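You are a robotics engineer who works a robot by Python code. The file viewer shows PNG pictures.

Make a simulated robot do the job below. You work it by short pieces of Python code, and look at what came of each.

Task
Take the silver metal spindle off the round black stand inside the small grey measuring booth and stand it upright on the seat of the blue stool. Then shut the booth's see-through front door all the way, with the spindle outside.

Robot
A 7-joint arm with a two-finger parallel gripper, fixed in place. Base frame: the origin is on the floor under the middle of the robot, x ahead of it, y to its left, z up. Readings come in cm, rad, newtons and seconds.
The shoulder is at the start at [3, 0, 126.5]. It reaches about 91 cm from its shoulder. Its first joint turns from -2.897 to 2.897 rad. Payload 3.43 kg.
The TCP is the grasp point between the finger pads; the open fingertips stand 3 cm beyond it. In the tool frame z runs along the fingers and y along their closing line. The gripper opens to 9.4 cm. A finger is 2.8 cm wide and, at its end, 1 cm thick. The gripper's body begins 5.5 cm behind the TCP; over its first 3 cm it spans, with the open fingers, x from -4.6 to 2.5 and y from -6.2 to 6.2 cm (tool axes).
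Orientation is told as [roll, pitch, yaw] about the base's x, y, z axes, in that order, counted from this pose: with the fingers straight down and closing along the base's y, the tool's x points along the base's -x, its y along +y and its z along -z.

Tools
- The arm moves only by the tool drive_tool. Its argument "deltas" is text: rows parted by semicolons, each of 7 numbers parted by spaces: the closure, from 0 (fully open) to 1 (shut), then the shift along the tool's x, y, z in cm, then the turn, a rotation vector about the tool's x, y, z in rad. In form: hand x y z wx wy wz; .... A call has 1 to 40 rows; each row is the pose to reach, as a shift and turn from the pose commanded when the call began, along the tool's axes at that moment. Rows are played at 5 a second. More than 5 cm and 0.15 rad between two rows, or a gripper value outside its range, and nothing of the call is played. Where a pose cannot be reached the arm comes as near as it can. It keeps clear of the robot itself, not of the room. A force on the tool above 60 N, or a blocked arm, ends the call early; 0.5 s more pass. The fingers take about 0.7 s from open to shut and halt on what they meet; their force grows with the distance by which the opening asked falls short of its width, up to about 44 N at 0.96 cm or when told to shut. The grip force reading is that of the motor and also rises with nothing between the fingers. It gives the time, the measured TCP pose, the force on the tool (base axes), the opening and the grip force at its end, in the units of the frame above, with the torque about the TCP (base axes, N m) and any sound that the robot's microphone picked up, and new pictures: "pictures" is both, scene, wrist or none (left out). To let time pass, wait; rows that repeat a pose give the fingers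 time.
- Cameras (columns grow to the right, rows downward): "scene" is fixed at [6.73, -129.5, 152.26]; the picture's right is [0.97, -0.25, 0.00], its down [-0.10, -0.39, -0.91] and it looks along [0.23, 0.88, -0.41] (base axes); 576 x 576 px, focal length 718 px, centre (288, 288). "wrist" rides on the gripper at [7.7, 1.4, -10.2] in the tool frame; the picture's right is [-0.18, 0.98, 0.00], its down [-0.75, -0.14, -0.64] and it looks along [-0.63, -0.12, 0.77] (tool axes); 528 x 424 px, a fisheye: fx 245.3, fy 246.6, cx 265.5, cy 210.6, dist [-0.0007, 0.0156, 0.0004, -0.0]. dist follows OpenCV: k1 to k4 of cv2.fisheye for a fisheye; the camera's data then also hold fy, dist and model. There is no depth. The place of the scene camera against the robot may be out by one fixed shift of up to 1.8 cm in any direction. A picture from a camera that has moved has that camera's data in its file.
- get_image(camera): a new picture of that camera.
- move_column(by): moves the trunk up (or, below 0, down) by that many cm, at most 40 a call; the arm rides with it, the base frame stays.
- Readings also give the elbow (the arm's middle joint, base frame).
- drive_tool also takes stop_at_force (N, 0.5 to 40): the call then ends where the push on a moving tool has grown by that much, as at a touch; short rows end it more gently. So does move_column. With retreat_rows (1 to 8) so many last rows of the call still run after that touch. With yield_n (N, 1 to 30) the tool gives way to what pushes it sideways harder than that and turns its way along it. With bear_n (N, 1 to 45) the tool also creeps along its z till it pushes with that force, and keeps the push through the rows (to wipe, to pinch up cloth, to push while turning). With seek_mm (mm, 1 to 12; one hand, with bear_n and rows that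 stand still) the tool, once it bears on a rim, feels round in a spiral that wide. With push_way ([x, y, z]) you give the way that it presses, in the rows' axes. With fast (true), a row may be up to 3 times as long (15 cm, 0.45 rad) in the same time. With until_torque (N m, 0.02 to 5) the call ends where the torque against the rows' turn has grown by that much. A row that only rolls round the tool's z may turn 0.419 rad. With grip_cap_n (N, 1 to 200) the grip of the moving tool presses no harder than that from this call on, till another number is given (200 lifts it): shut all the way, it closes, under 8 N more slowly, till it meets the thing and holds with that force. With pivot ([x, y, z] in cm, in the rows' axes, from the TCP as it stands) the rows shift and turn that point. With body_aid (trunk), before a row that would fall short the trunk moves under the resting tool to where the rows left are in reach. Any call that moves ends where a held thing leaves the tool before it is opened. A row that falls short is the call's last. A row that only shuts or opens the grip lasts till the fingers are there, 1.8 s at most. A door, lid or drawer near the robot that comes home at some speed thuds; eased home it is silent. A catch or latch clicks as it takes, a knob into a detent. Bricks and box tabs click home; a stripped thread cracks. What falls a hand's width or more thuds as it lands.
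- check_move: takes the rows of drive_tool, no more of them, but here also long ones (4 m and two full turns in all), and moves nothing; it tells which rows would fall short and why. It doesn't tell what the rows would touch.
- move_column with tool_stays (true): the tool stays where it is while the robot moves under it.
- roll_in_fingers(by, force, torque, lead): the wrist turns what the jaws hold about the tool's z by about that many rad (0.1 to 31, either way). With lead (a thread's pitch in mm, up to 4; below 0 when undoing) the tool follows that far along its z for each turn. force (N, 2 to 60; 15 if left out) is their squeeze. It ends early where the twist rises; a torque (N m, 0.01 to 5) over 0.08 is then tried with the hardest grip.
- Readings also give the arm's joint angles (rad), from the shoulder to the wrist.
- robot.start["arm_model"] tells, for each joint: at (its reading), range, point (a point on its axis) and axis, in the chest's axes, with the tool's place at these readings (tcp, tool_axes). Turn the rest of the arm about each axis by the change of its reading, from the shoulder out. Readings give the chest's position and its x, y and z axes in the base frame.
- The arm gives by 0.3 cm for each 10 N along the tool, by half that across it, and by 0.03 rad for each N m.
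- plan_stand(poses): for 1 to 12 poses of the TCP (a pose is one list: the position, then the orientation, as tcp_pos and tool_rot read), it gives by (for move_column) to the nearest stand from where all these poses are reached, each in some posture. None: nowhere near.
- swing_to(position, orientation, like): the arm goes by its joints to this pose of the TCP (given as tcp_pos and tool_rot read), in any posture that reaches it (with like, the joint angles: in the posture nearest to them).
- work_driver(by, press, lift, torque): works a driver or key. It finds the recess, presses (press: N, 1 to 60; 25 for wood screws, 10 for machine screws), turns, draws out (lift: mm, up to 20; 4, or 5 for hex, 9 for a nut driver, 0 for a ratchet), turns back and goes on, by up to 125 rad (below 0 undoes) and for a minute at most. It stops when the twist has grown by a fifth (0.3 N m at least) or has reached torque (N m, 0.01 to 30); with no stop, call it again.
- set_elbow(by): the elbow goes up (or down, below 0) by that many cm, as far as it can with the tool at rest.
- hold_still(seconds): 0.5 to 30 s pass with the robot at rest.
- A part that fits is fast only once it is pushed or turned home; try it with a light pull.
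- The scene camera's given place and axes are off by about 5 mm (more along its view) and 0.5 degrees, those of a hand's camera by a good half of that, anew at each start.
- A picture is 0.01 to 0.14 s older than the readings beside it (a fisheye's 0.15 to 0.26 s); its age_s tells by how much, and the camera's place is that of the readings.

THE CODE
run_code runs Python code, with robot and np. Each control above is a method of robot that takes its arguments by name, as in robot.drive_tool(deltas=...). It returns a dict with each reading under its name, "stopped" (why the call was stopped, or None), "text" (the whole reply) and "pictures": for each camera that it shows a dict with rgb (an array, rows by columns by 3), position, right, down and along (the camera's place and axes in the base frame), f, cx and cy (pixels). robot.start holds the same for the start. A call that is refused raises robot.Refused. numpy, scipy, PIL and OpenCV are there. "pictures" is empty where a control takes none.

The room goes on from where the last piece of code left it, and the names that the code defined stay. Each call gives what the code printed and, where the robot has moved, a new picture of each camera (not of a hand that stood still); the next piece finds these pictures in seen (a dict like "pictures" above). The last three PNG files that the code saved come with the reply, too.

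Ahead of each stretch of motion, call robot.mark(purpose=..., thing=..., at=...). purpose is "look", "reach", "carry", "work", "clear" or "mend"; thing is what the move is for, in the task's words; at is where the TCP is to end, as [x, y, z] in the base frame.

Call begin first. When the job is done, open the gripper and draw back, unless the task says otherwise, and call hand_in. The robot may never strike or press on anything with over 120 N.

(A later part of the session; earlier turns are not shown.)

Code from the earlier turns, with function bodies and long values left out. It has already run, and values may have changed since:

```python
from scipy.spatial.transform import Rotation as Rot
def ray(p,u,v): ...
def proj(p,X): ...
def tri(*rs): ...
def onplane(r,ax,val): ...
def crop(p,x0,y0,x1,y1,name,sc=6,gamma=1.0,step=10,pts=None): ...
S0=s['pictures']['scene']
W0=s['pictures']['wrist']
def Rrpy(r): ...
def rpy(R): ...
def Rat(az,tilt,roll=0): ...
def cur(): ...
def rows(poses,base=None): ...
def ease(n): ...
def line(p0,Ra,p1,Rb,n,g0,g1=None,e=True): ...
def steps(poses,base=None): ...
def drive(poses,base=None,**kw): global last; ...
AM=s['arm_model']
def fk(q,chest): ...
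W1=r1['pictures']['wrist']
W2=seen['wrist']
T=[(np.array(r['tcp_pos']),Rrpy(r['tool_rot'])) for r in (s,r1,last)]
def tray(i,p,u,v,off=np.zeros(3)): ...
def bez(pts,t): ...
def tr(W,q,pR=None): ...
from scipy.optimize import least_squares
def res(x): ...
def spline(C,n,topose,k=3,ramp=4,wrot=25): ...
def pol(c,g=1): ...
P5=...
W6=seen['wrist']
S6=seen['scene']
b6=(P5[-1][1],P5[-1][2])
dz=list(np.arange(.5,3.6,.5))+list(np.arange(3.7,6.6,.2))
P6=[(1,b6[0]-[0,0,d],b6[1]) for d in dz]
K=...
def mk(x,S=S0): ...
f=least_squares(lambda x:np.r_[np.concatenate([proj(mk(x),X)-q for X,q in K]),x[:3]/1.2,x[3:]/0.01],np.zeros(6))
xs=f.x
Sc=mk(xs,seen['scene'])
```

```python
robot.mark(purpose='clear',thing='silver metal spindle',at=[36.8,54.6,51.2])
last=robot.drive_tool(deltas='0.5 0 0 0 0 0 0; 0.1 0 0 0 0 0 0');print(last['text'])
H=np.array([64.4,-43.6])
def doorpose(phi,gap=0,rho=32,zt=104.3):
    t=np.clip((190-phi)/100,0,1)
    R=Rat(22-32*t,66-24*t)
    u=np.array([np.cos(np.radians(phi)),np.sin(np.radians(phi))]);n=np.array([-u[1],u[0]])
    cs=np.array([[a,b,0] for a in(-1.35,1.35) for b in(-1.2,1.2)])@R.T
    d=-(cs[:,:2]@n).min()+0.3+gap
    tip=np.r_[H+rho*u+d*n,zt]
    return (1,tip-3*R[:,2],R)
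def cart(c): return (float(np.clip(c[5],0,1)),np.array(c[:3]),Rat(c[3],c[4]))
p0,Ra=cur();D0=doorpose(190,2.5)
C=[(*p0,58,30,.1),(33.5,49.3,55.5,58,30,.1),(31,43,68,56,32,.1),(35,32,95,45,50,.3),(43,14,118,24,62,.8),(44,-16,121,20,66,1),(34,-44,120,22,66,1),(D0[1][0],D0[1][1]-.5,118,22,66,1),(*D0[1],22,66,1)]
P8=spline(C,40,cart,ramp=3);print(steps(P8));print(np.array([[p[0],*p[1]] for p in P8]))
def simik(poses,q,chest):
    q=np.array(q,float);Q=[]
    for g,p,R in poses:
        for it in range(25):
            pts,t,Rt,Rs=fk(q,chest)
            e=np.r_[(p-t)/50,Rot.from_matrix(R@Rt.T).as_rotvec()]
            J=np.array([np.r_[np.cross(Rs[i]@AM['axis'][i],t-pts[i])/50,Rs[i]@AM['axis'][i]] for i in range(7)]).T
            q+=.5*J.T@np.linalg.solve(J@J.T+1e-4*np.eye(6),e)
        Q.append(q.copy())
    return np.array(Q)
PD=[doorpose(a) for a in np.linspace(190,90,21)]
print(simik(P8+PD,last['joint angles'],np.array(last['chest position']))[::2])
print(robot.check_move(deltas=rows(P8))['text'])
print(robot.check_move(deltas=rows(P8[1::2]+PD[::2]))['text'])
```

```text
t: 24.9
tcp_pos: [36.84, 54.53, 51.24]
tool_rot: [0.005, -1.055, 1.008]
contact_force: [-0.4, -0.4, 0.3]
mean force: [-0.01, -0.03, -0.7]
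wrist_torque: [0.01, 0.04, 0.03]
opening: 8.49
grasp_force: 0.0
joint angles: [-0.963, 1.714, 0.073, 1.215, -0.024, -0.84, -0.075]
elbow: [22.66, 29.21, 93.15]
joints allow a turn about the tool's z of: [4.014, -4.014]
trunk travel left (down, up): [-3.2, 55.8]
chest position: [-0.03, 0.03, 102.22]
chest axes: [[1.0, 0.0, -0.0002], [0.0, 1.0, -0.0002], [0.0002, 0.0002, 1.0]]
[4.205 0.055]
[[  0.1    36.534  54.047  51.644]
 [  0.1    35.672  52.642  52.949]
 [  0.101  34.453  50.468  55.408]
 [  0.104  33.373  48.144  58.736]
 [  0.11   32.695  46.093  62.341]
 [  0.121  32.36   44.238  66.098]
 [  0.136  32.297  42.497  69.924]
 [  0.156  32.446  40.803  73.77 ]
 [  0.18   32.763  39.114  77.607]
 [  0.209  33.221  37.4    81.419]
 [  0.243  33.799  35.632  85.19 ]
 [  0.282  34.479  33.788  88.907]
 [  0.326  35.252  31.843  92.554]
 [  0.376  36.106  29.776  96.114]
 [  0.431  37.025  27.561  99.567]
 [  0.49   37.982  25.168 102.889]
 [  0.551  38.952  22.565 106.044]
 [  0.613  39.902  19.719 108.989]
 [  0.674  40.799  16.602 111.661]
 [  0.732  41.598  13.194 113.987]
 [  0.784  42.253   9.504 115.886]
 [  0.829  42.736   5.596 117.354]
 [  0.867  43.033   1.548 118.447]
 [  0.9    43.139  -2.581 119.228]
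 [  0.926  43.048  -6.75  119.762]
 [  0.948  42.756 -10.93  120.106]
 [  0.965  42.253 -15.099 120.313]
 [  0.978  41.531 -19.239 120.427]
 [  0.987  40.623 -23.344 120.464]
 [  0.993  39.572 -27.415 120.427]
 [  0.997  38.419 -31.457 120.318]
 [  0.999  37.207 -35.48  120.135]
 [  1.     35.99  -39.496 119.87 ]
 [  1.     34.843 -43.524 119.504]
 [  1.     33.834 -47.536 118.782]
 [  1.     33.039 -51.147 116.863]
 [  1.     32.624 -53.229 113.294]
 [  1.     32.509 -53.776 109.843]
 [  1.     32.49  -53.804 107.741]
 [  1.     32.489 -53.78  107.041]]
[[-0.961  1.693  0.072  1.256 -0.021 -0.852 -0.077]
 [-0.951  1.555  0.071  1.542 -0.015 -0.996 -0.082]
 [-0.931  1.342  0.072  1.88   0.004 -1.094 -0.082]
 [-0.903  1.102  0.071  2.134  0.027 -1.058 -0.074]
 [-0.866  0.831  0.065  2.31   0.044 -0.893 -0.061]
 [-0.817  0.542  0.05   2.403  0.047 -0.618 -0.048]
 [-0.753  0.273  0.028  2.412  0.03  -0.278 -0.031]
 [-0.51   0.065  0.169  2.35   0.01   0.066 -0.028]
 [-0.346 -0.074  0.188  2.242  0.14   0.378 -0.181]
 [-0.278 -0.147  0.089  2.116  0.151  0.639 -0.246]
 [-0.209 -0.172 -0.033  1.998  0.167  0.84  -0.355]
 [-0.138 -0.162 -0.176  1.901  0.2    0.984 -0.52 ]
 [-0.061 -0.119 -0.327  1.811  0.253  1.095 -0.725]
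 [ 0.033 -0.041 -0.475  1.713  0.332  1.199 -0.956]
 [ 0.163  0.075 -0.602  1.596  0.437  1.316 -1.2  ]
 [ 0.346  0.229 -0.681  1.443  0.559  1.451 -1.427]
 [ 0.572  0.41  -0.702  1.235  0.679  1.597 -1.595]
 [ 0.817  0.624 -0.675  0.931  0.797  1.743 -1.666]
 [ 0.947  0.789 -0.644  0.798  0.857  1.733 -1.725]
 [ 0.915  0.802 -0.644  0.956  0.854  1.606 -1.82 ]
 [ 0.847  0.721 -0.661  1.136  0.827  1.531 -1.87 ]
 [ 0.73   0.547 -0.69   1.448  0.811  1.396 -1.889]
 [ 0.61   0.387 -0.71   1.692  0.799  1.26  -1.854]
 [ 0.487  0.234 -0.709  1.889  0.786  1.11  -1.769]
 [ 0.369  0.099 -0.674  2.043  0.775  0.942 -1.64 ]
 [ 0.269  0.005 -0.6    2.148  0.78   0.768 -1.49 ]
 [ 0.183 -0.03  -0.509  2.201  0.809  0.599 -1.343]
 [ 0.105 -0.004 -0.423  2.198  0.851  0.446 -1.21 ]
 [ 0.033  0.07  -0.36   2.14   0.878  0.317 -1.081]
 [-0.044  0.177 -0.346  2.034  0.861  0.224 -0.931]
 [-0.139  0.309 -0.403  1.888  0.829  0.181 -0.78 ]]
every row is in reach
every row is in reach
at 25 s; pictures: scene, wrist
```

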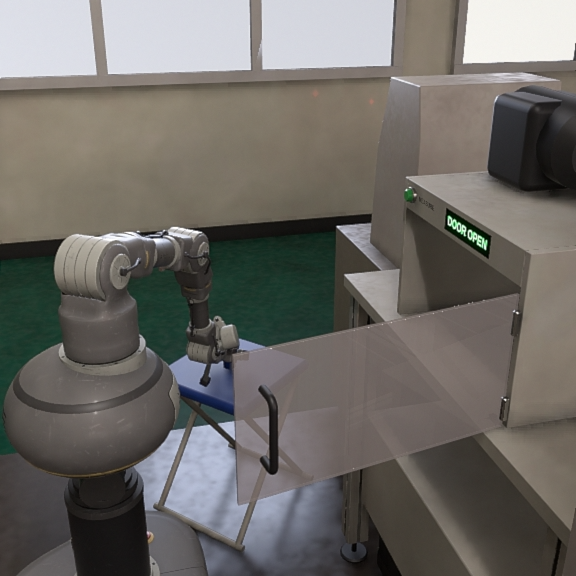

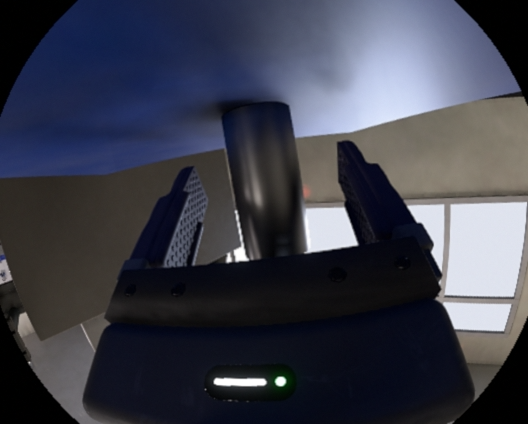

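```python
robot.mark(purpose='reach',thing="booth's see-through front door",at=[float(x) for x in D0[1]])
gs=[.1]*9+[.4,.7]+[1]*29
P8=[(g,p[1],p[2]) for g,p in zip(gs,P8)]
r8=drive(P8)
```

```text
t: 33.4
tcp_pos: [32.86, -53.57, 107.42]
tool_rot: [-0.006, -0.414, 0.387]
contact_force: [-0.8, 0.4, -0.2]
wrist_torque: [0.0, 0.01, 0.03]
opening: 0.0
grasp_force: 31.5
joint angles: [0.862, 0.813, -0.737, 0.986, 0.911, 1.611, -1.848]
elbow: [19.53, -23.29, 125.36]
joints allow a turn about the tool's z of: [4.887, -1.222]
trunk travel left (down, up): [-3.2, 55.8]
chest position: [-0.04, -0.01, 102.22]
chest axes: [[1.0, 0.0, -0.0001], [0.0, 1.0, 0.0002], [0.0001, -0.0002, 1.0]]
at 33 s; pictures: scene, wrist
```

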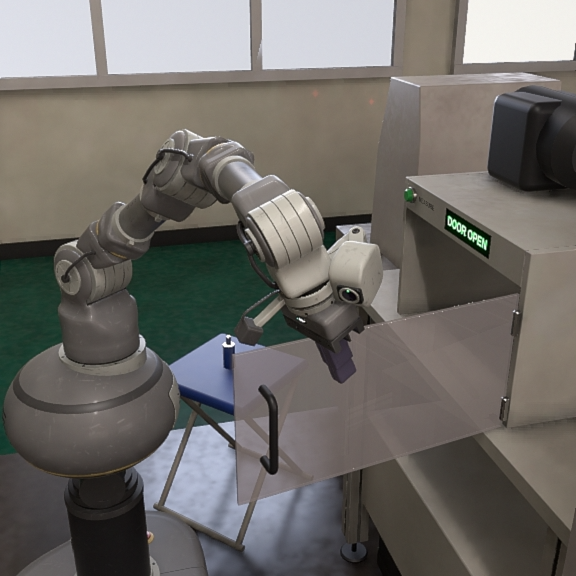

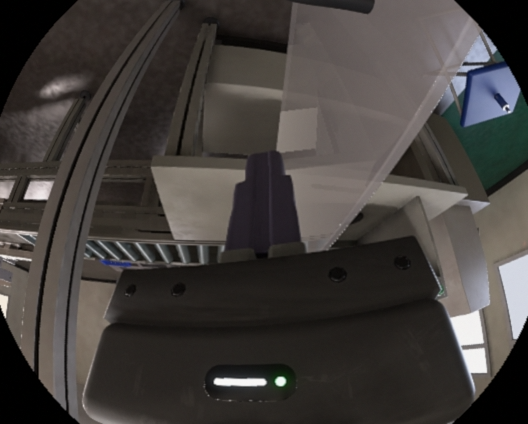

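```python
W8=seen['wrist']
print([onplane(ray(W8,*q),2,108.6) for q in [(326,248),(400,158),(470,48)]],[onplane(ray(W8,*q),2,85.3) for q in [(277,140),(291,15)]])
def doorpose(phi,gap=0,rho=32,zt=104.3):
    t=np.clip((190-phi)/95,0,1)
    R=Rat(22-32*t,66-20*t)
    u=np.array([np.cos(np.radians(phi)),np.sin(np.radians(phi))]);n=np.array([-u[1],u[0]])
    cs=np.array([[a,b,0] for a in(-1.35,1.35) for b in(-1.0,1.0)])@R.T
    d=-(cs[:,:2]@n).min()+0.3+gap
    tip=np.r_[H+rho*u+d*n,zt]
    return (1,tip-3*R[:,2],R)
robot.mark(purpose='work',thing="booth's see-through front door",at=[float(x) for x in doorpose(90)[1]])
p0,Ra=cur();D1=doorpose(187)
P9=line(p0,Ra,D1[1],D1[2],8,1,e=False)
r9=drive(P9,stop_at_force=20,pictures='scene')
if r9['stopped'] is None and np.linalg.norm(r9['contact_force'])<12:
    n=28;i=np.arange(n)+.5;v=np.minimum(1,np.minimum(i/4,(n-i)/9));t=np.cumsum(v)/v.sum()
    P10=[doorpose(187-(187-95)*x) for x in t]
    print(steps(P10,D1[1:]))
    r10=drive(P10,base=D1[1:])
```

```text
[array([ 37.422, -48.151, 108.6  ]), array([ 27.077, -49.72 , 108.6  ]), array([ 22.322, -50.583, 108.6  ])] [array([ 51.041, -46.12 ,  85.3  ]), array([ 30.049, -49.757,  85.3  ])]
t: 35.5
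tcp_pos: [31.51, -49.52, 107.1]
tool_rot: [0.008, -0.43, 0.361]
contact_force: [-0.3, -0.7, -0.8]
wrist_torque: [0.02, -0.01, 0.01]
opening: 0.0
grasp_force: 32.3
joint angles: [0.766, 0.681, -0.756, 1.25, 0.866, 1.518, -1.904]
elbow: [19.26, -19.08, 128.59]
joints allow a turn about the tool's z of: [5.061, -1.222]
trunk travel left (down, up): [-3.2, 55.8]
chest position: [0.06, -0.06, 102.25]
chest axes: [[1.0, 0.0, -0.0001], [0.0, 1.0, 0.0003], [0.0001, -0.0003, 1.0]]
[2.418 0.03 ]
t: 41.7
tcp_pos: [58.04, -11.6, 106.64]
tool_rot: [-0.003, -0.762, -0.172]
contact_force: [-0.3, 0.2, 0.7]
wrist_torque: [-0.04, 0.0, -0.03]
opening: 0.0
grasp_force: 31.8
joint angles: [-0.241, 0.26, -0.534, 1.925, 0.653, 0.278, -0.621]
elbow: [15.62, 1.06, 136.51]
joints allow a turn about the tool's z of: [4.014, -4.014]
trunk travel left (down, up): [-3.2, 55.8]
chest position: [0.08, -0.03, 102.22]
chest axes: [[1.0, 0.0, -0.0003], [0.0, 1.0, 0.0], [0.0003, 0.0, 1.0]]
at 42 s; pictures: scene, wrist
```

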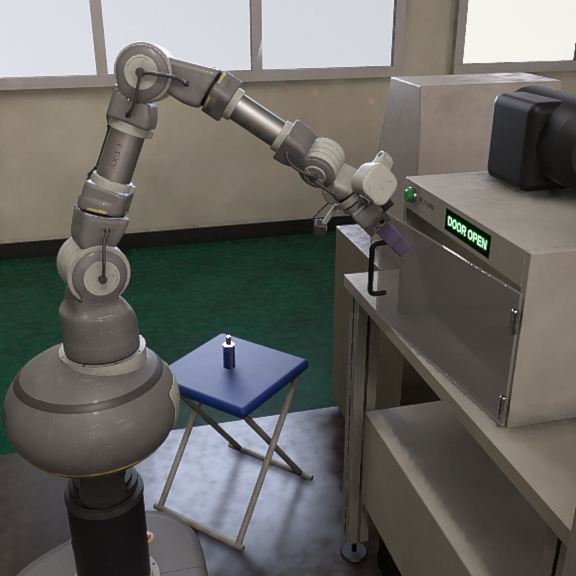

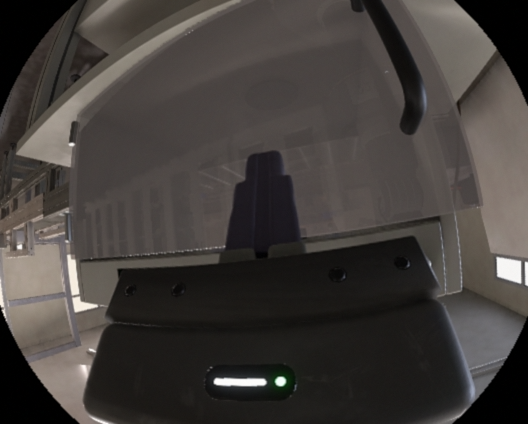

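```python
P11=[doorpose(a) for a in np.arange(94.4,87.9,-.6)]
r11=drive(P11,base=P10[-1][1:],stop_at_force=8)
```

```text
t: 44.6
tcp_pos: [61.14, -11.19, 106.6]
tool_rot: [-0.003, -0.754, -0.17]
contact_force: [-3.3, 0.2, 1.4]
wrist_torque: [-0.01, 0.01, 0.05]
opening: 0.0
grasp_force: 31.3
joint angles: [-0.237, 0.346, -0.534, 1.813, 0.649, 0.325, -0.578]
elbow: [18.29, 1.55, 135.4]
joints allow a turn about the tool's z of: [4.014, -4.014]
trunk travel left (down, up): [-3.1, 55.9]
chest position: [0.03, -0.03, 102.22]
chest axes: [[1.0, 0.0, 0.0003], [0.0, 1.0, 0.0], [-0.0003, 0.0, 1.0]]
heard: click
stopped in row 11: the force on the tool changed by as much as was asked; the commanded pose now lies on the row's line, as far along as the tool got
at 45 s; pictures: scene, wrist
```

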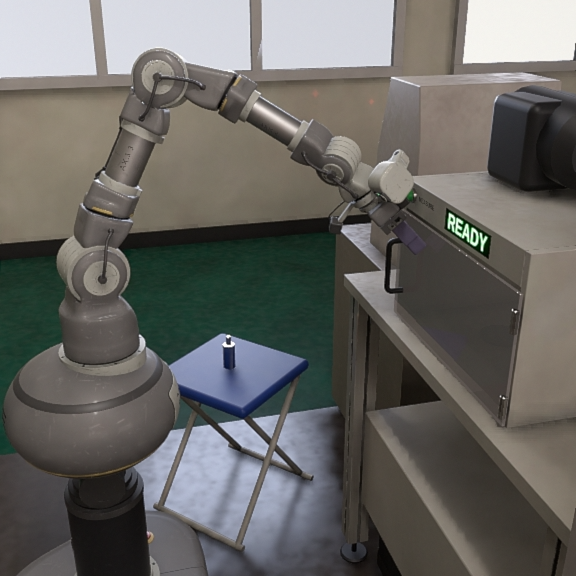

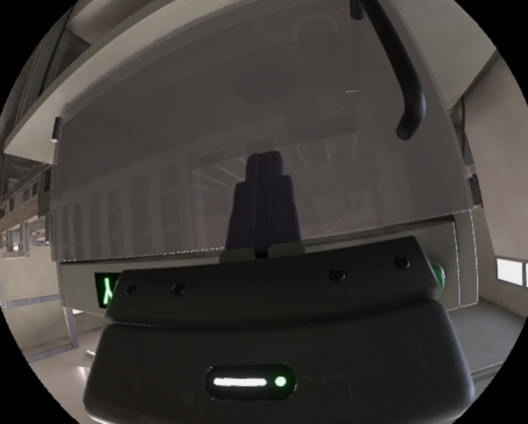

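```python
robot.mark(purpose='clear',thing="booth's see-through front door",at=[49,-9,114])
p0,Ra=cur()
P12=line(p0,Ra,[49,-9,114],Ra,9,1)
P12=[(g,p[1],p[2]) for g,p in zip([1,1,1,1,.6,.2,0,0,0],P12)]
r12=drive(P12,pictures='scene')
Sf=r12['pictures']['scene']
crop(Sf,160,310,320,430,'a.png',6,.8,step=50)
crop(Sf,340,160,560,440,'b.png',4,.7,step=50)
```

```text
t: 47.0
tcp_pos: [48.97, -9.1, 113.82]
tool_rot: [0.001, -0.767, -0.17]
contact_force: [0.6, 0.4, 0.1]
wrist_torque: [0.01, 0.0, -0.04]
opening: 9.4
grasp_force: 0.1
joint angles: [-0.574, -0.126, -0.712, 2.082, -0.222, 0.393, 0.173]
elbow: [2.68, -2.85, 138.59]
joints allow a turn about the tool's z of: [2.967, -4.014]
trunk travel left (down, up): [-3.1, 55.9]
chest position: [0.06, -0.03, 102.22]
chest axes: [[1.0, 0.0, -0.0001], [0.0, 1.0, 0.0], [0.0001, 0.0, 1.0]]
at 47 s; pictures: scene, wrist, a.png, b.png
```

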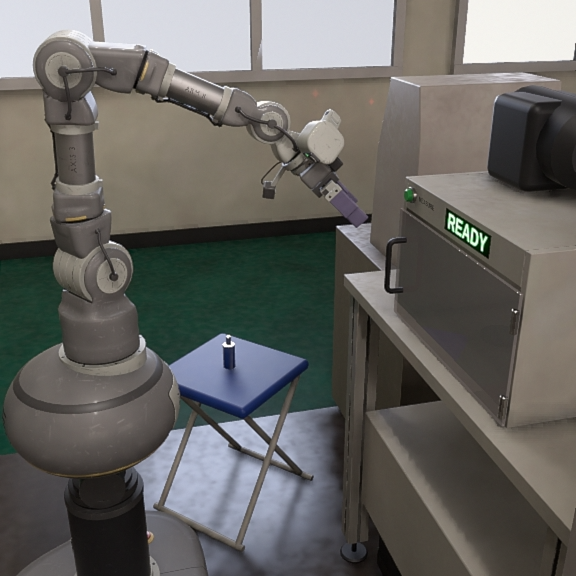

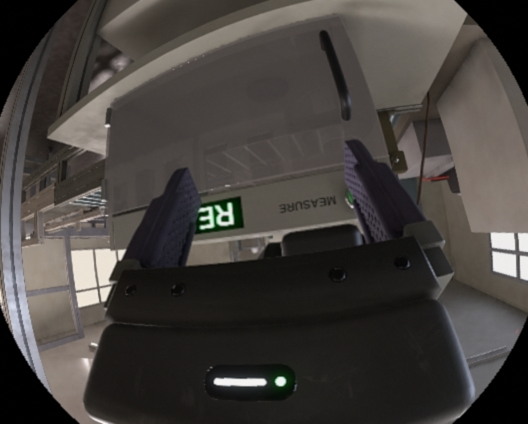

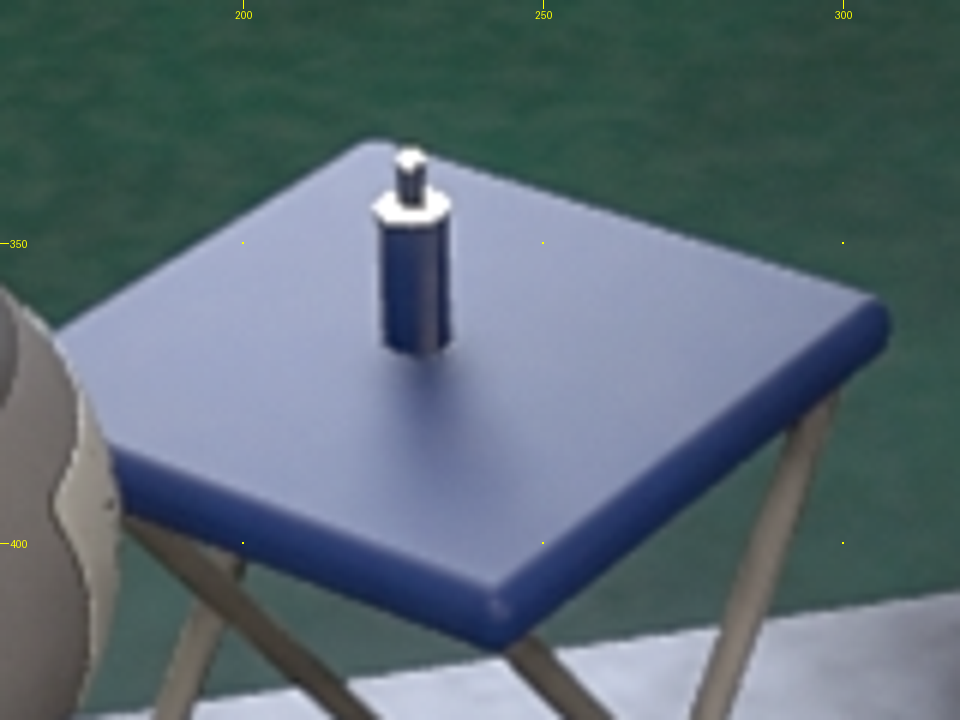

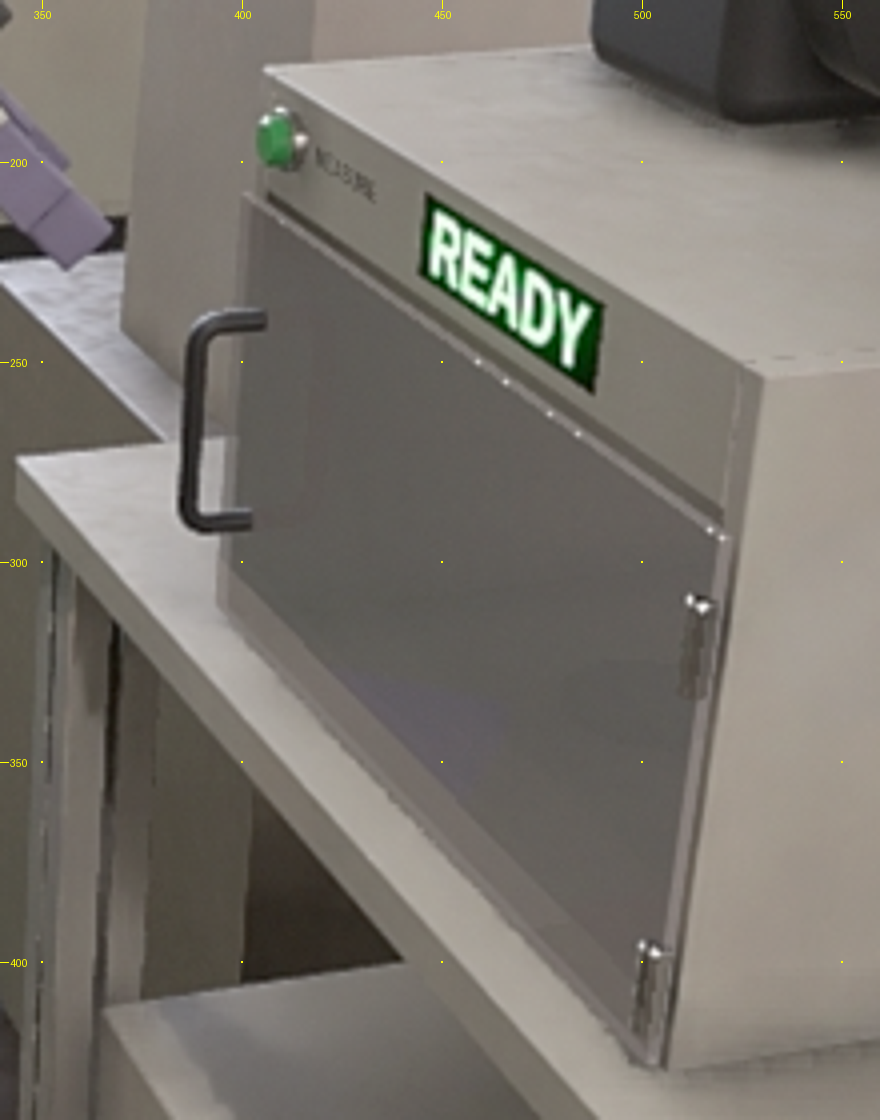

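Request:
hand_in()

```text
Handed in.
```

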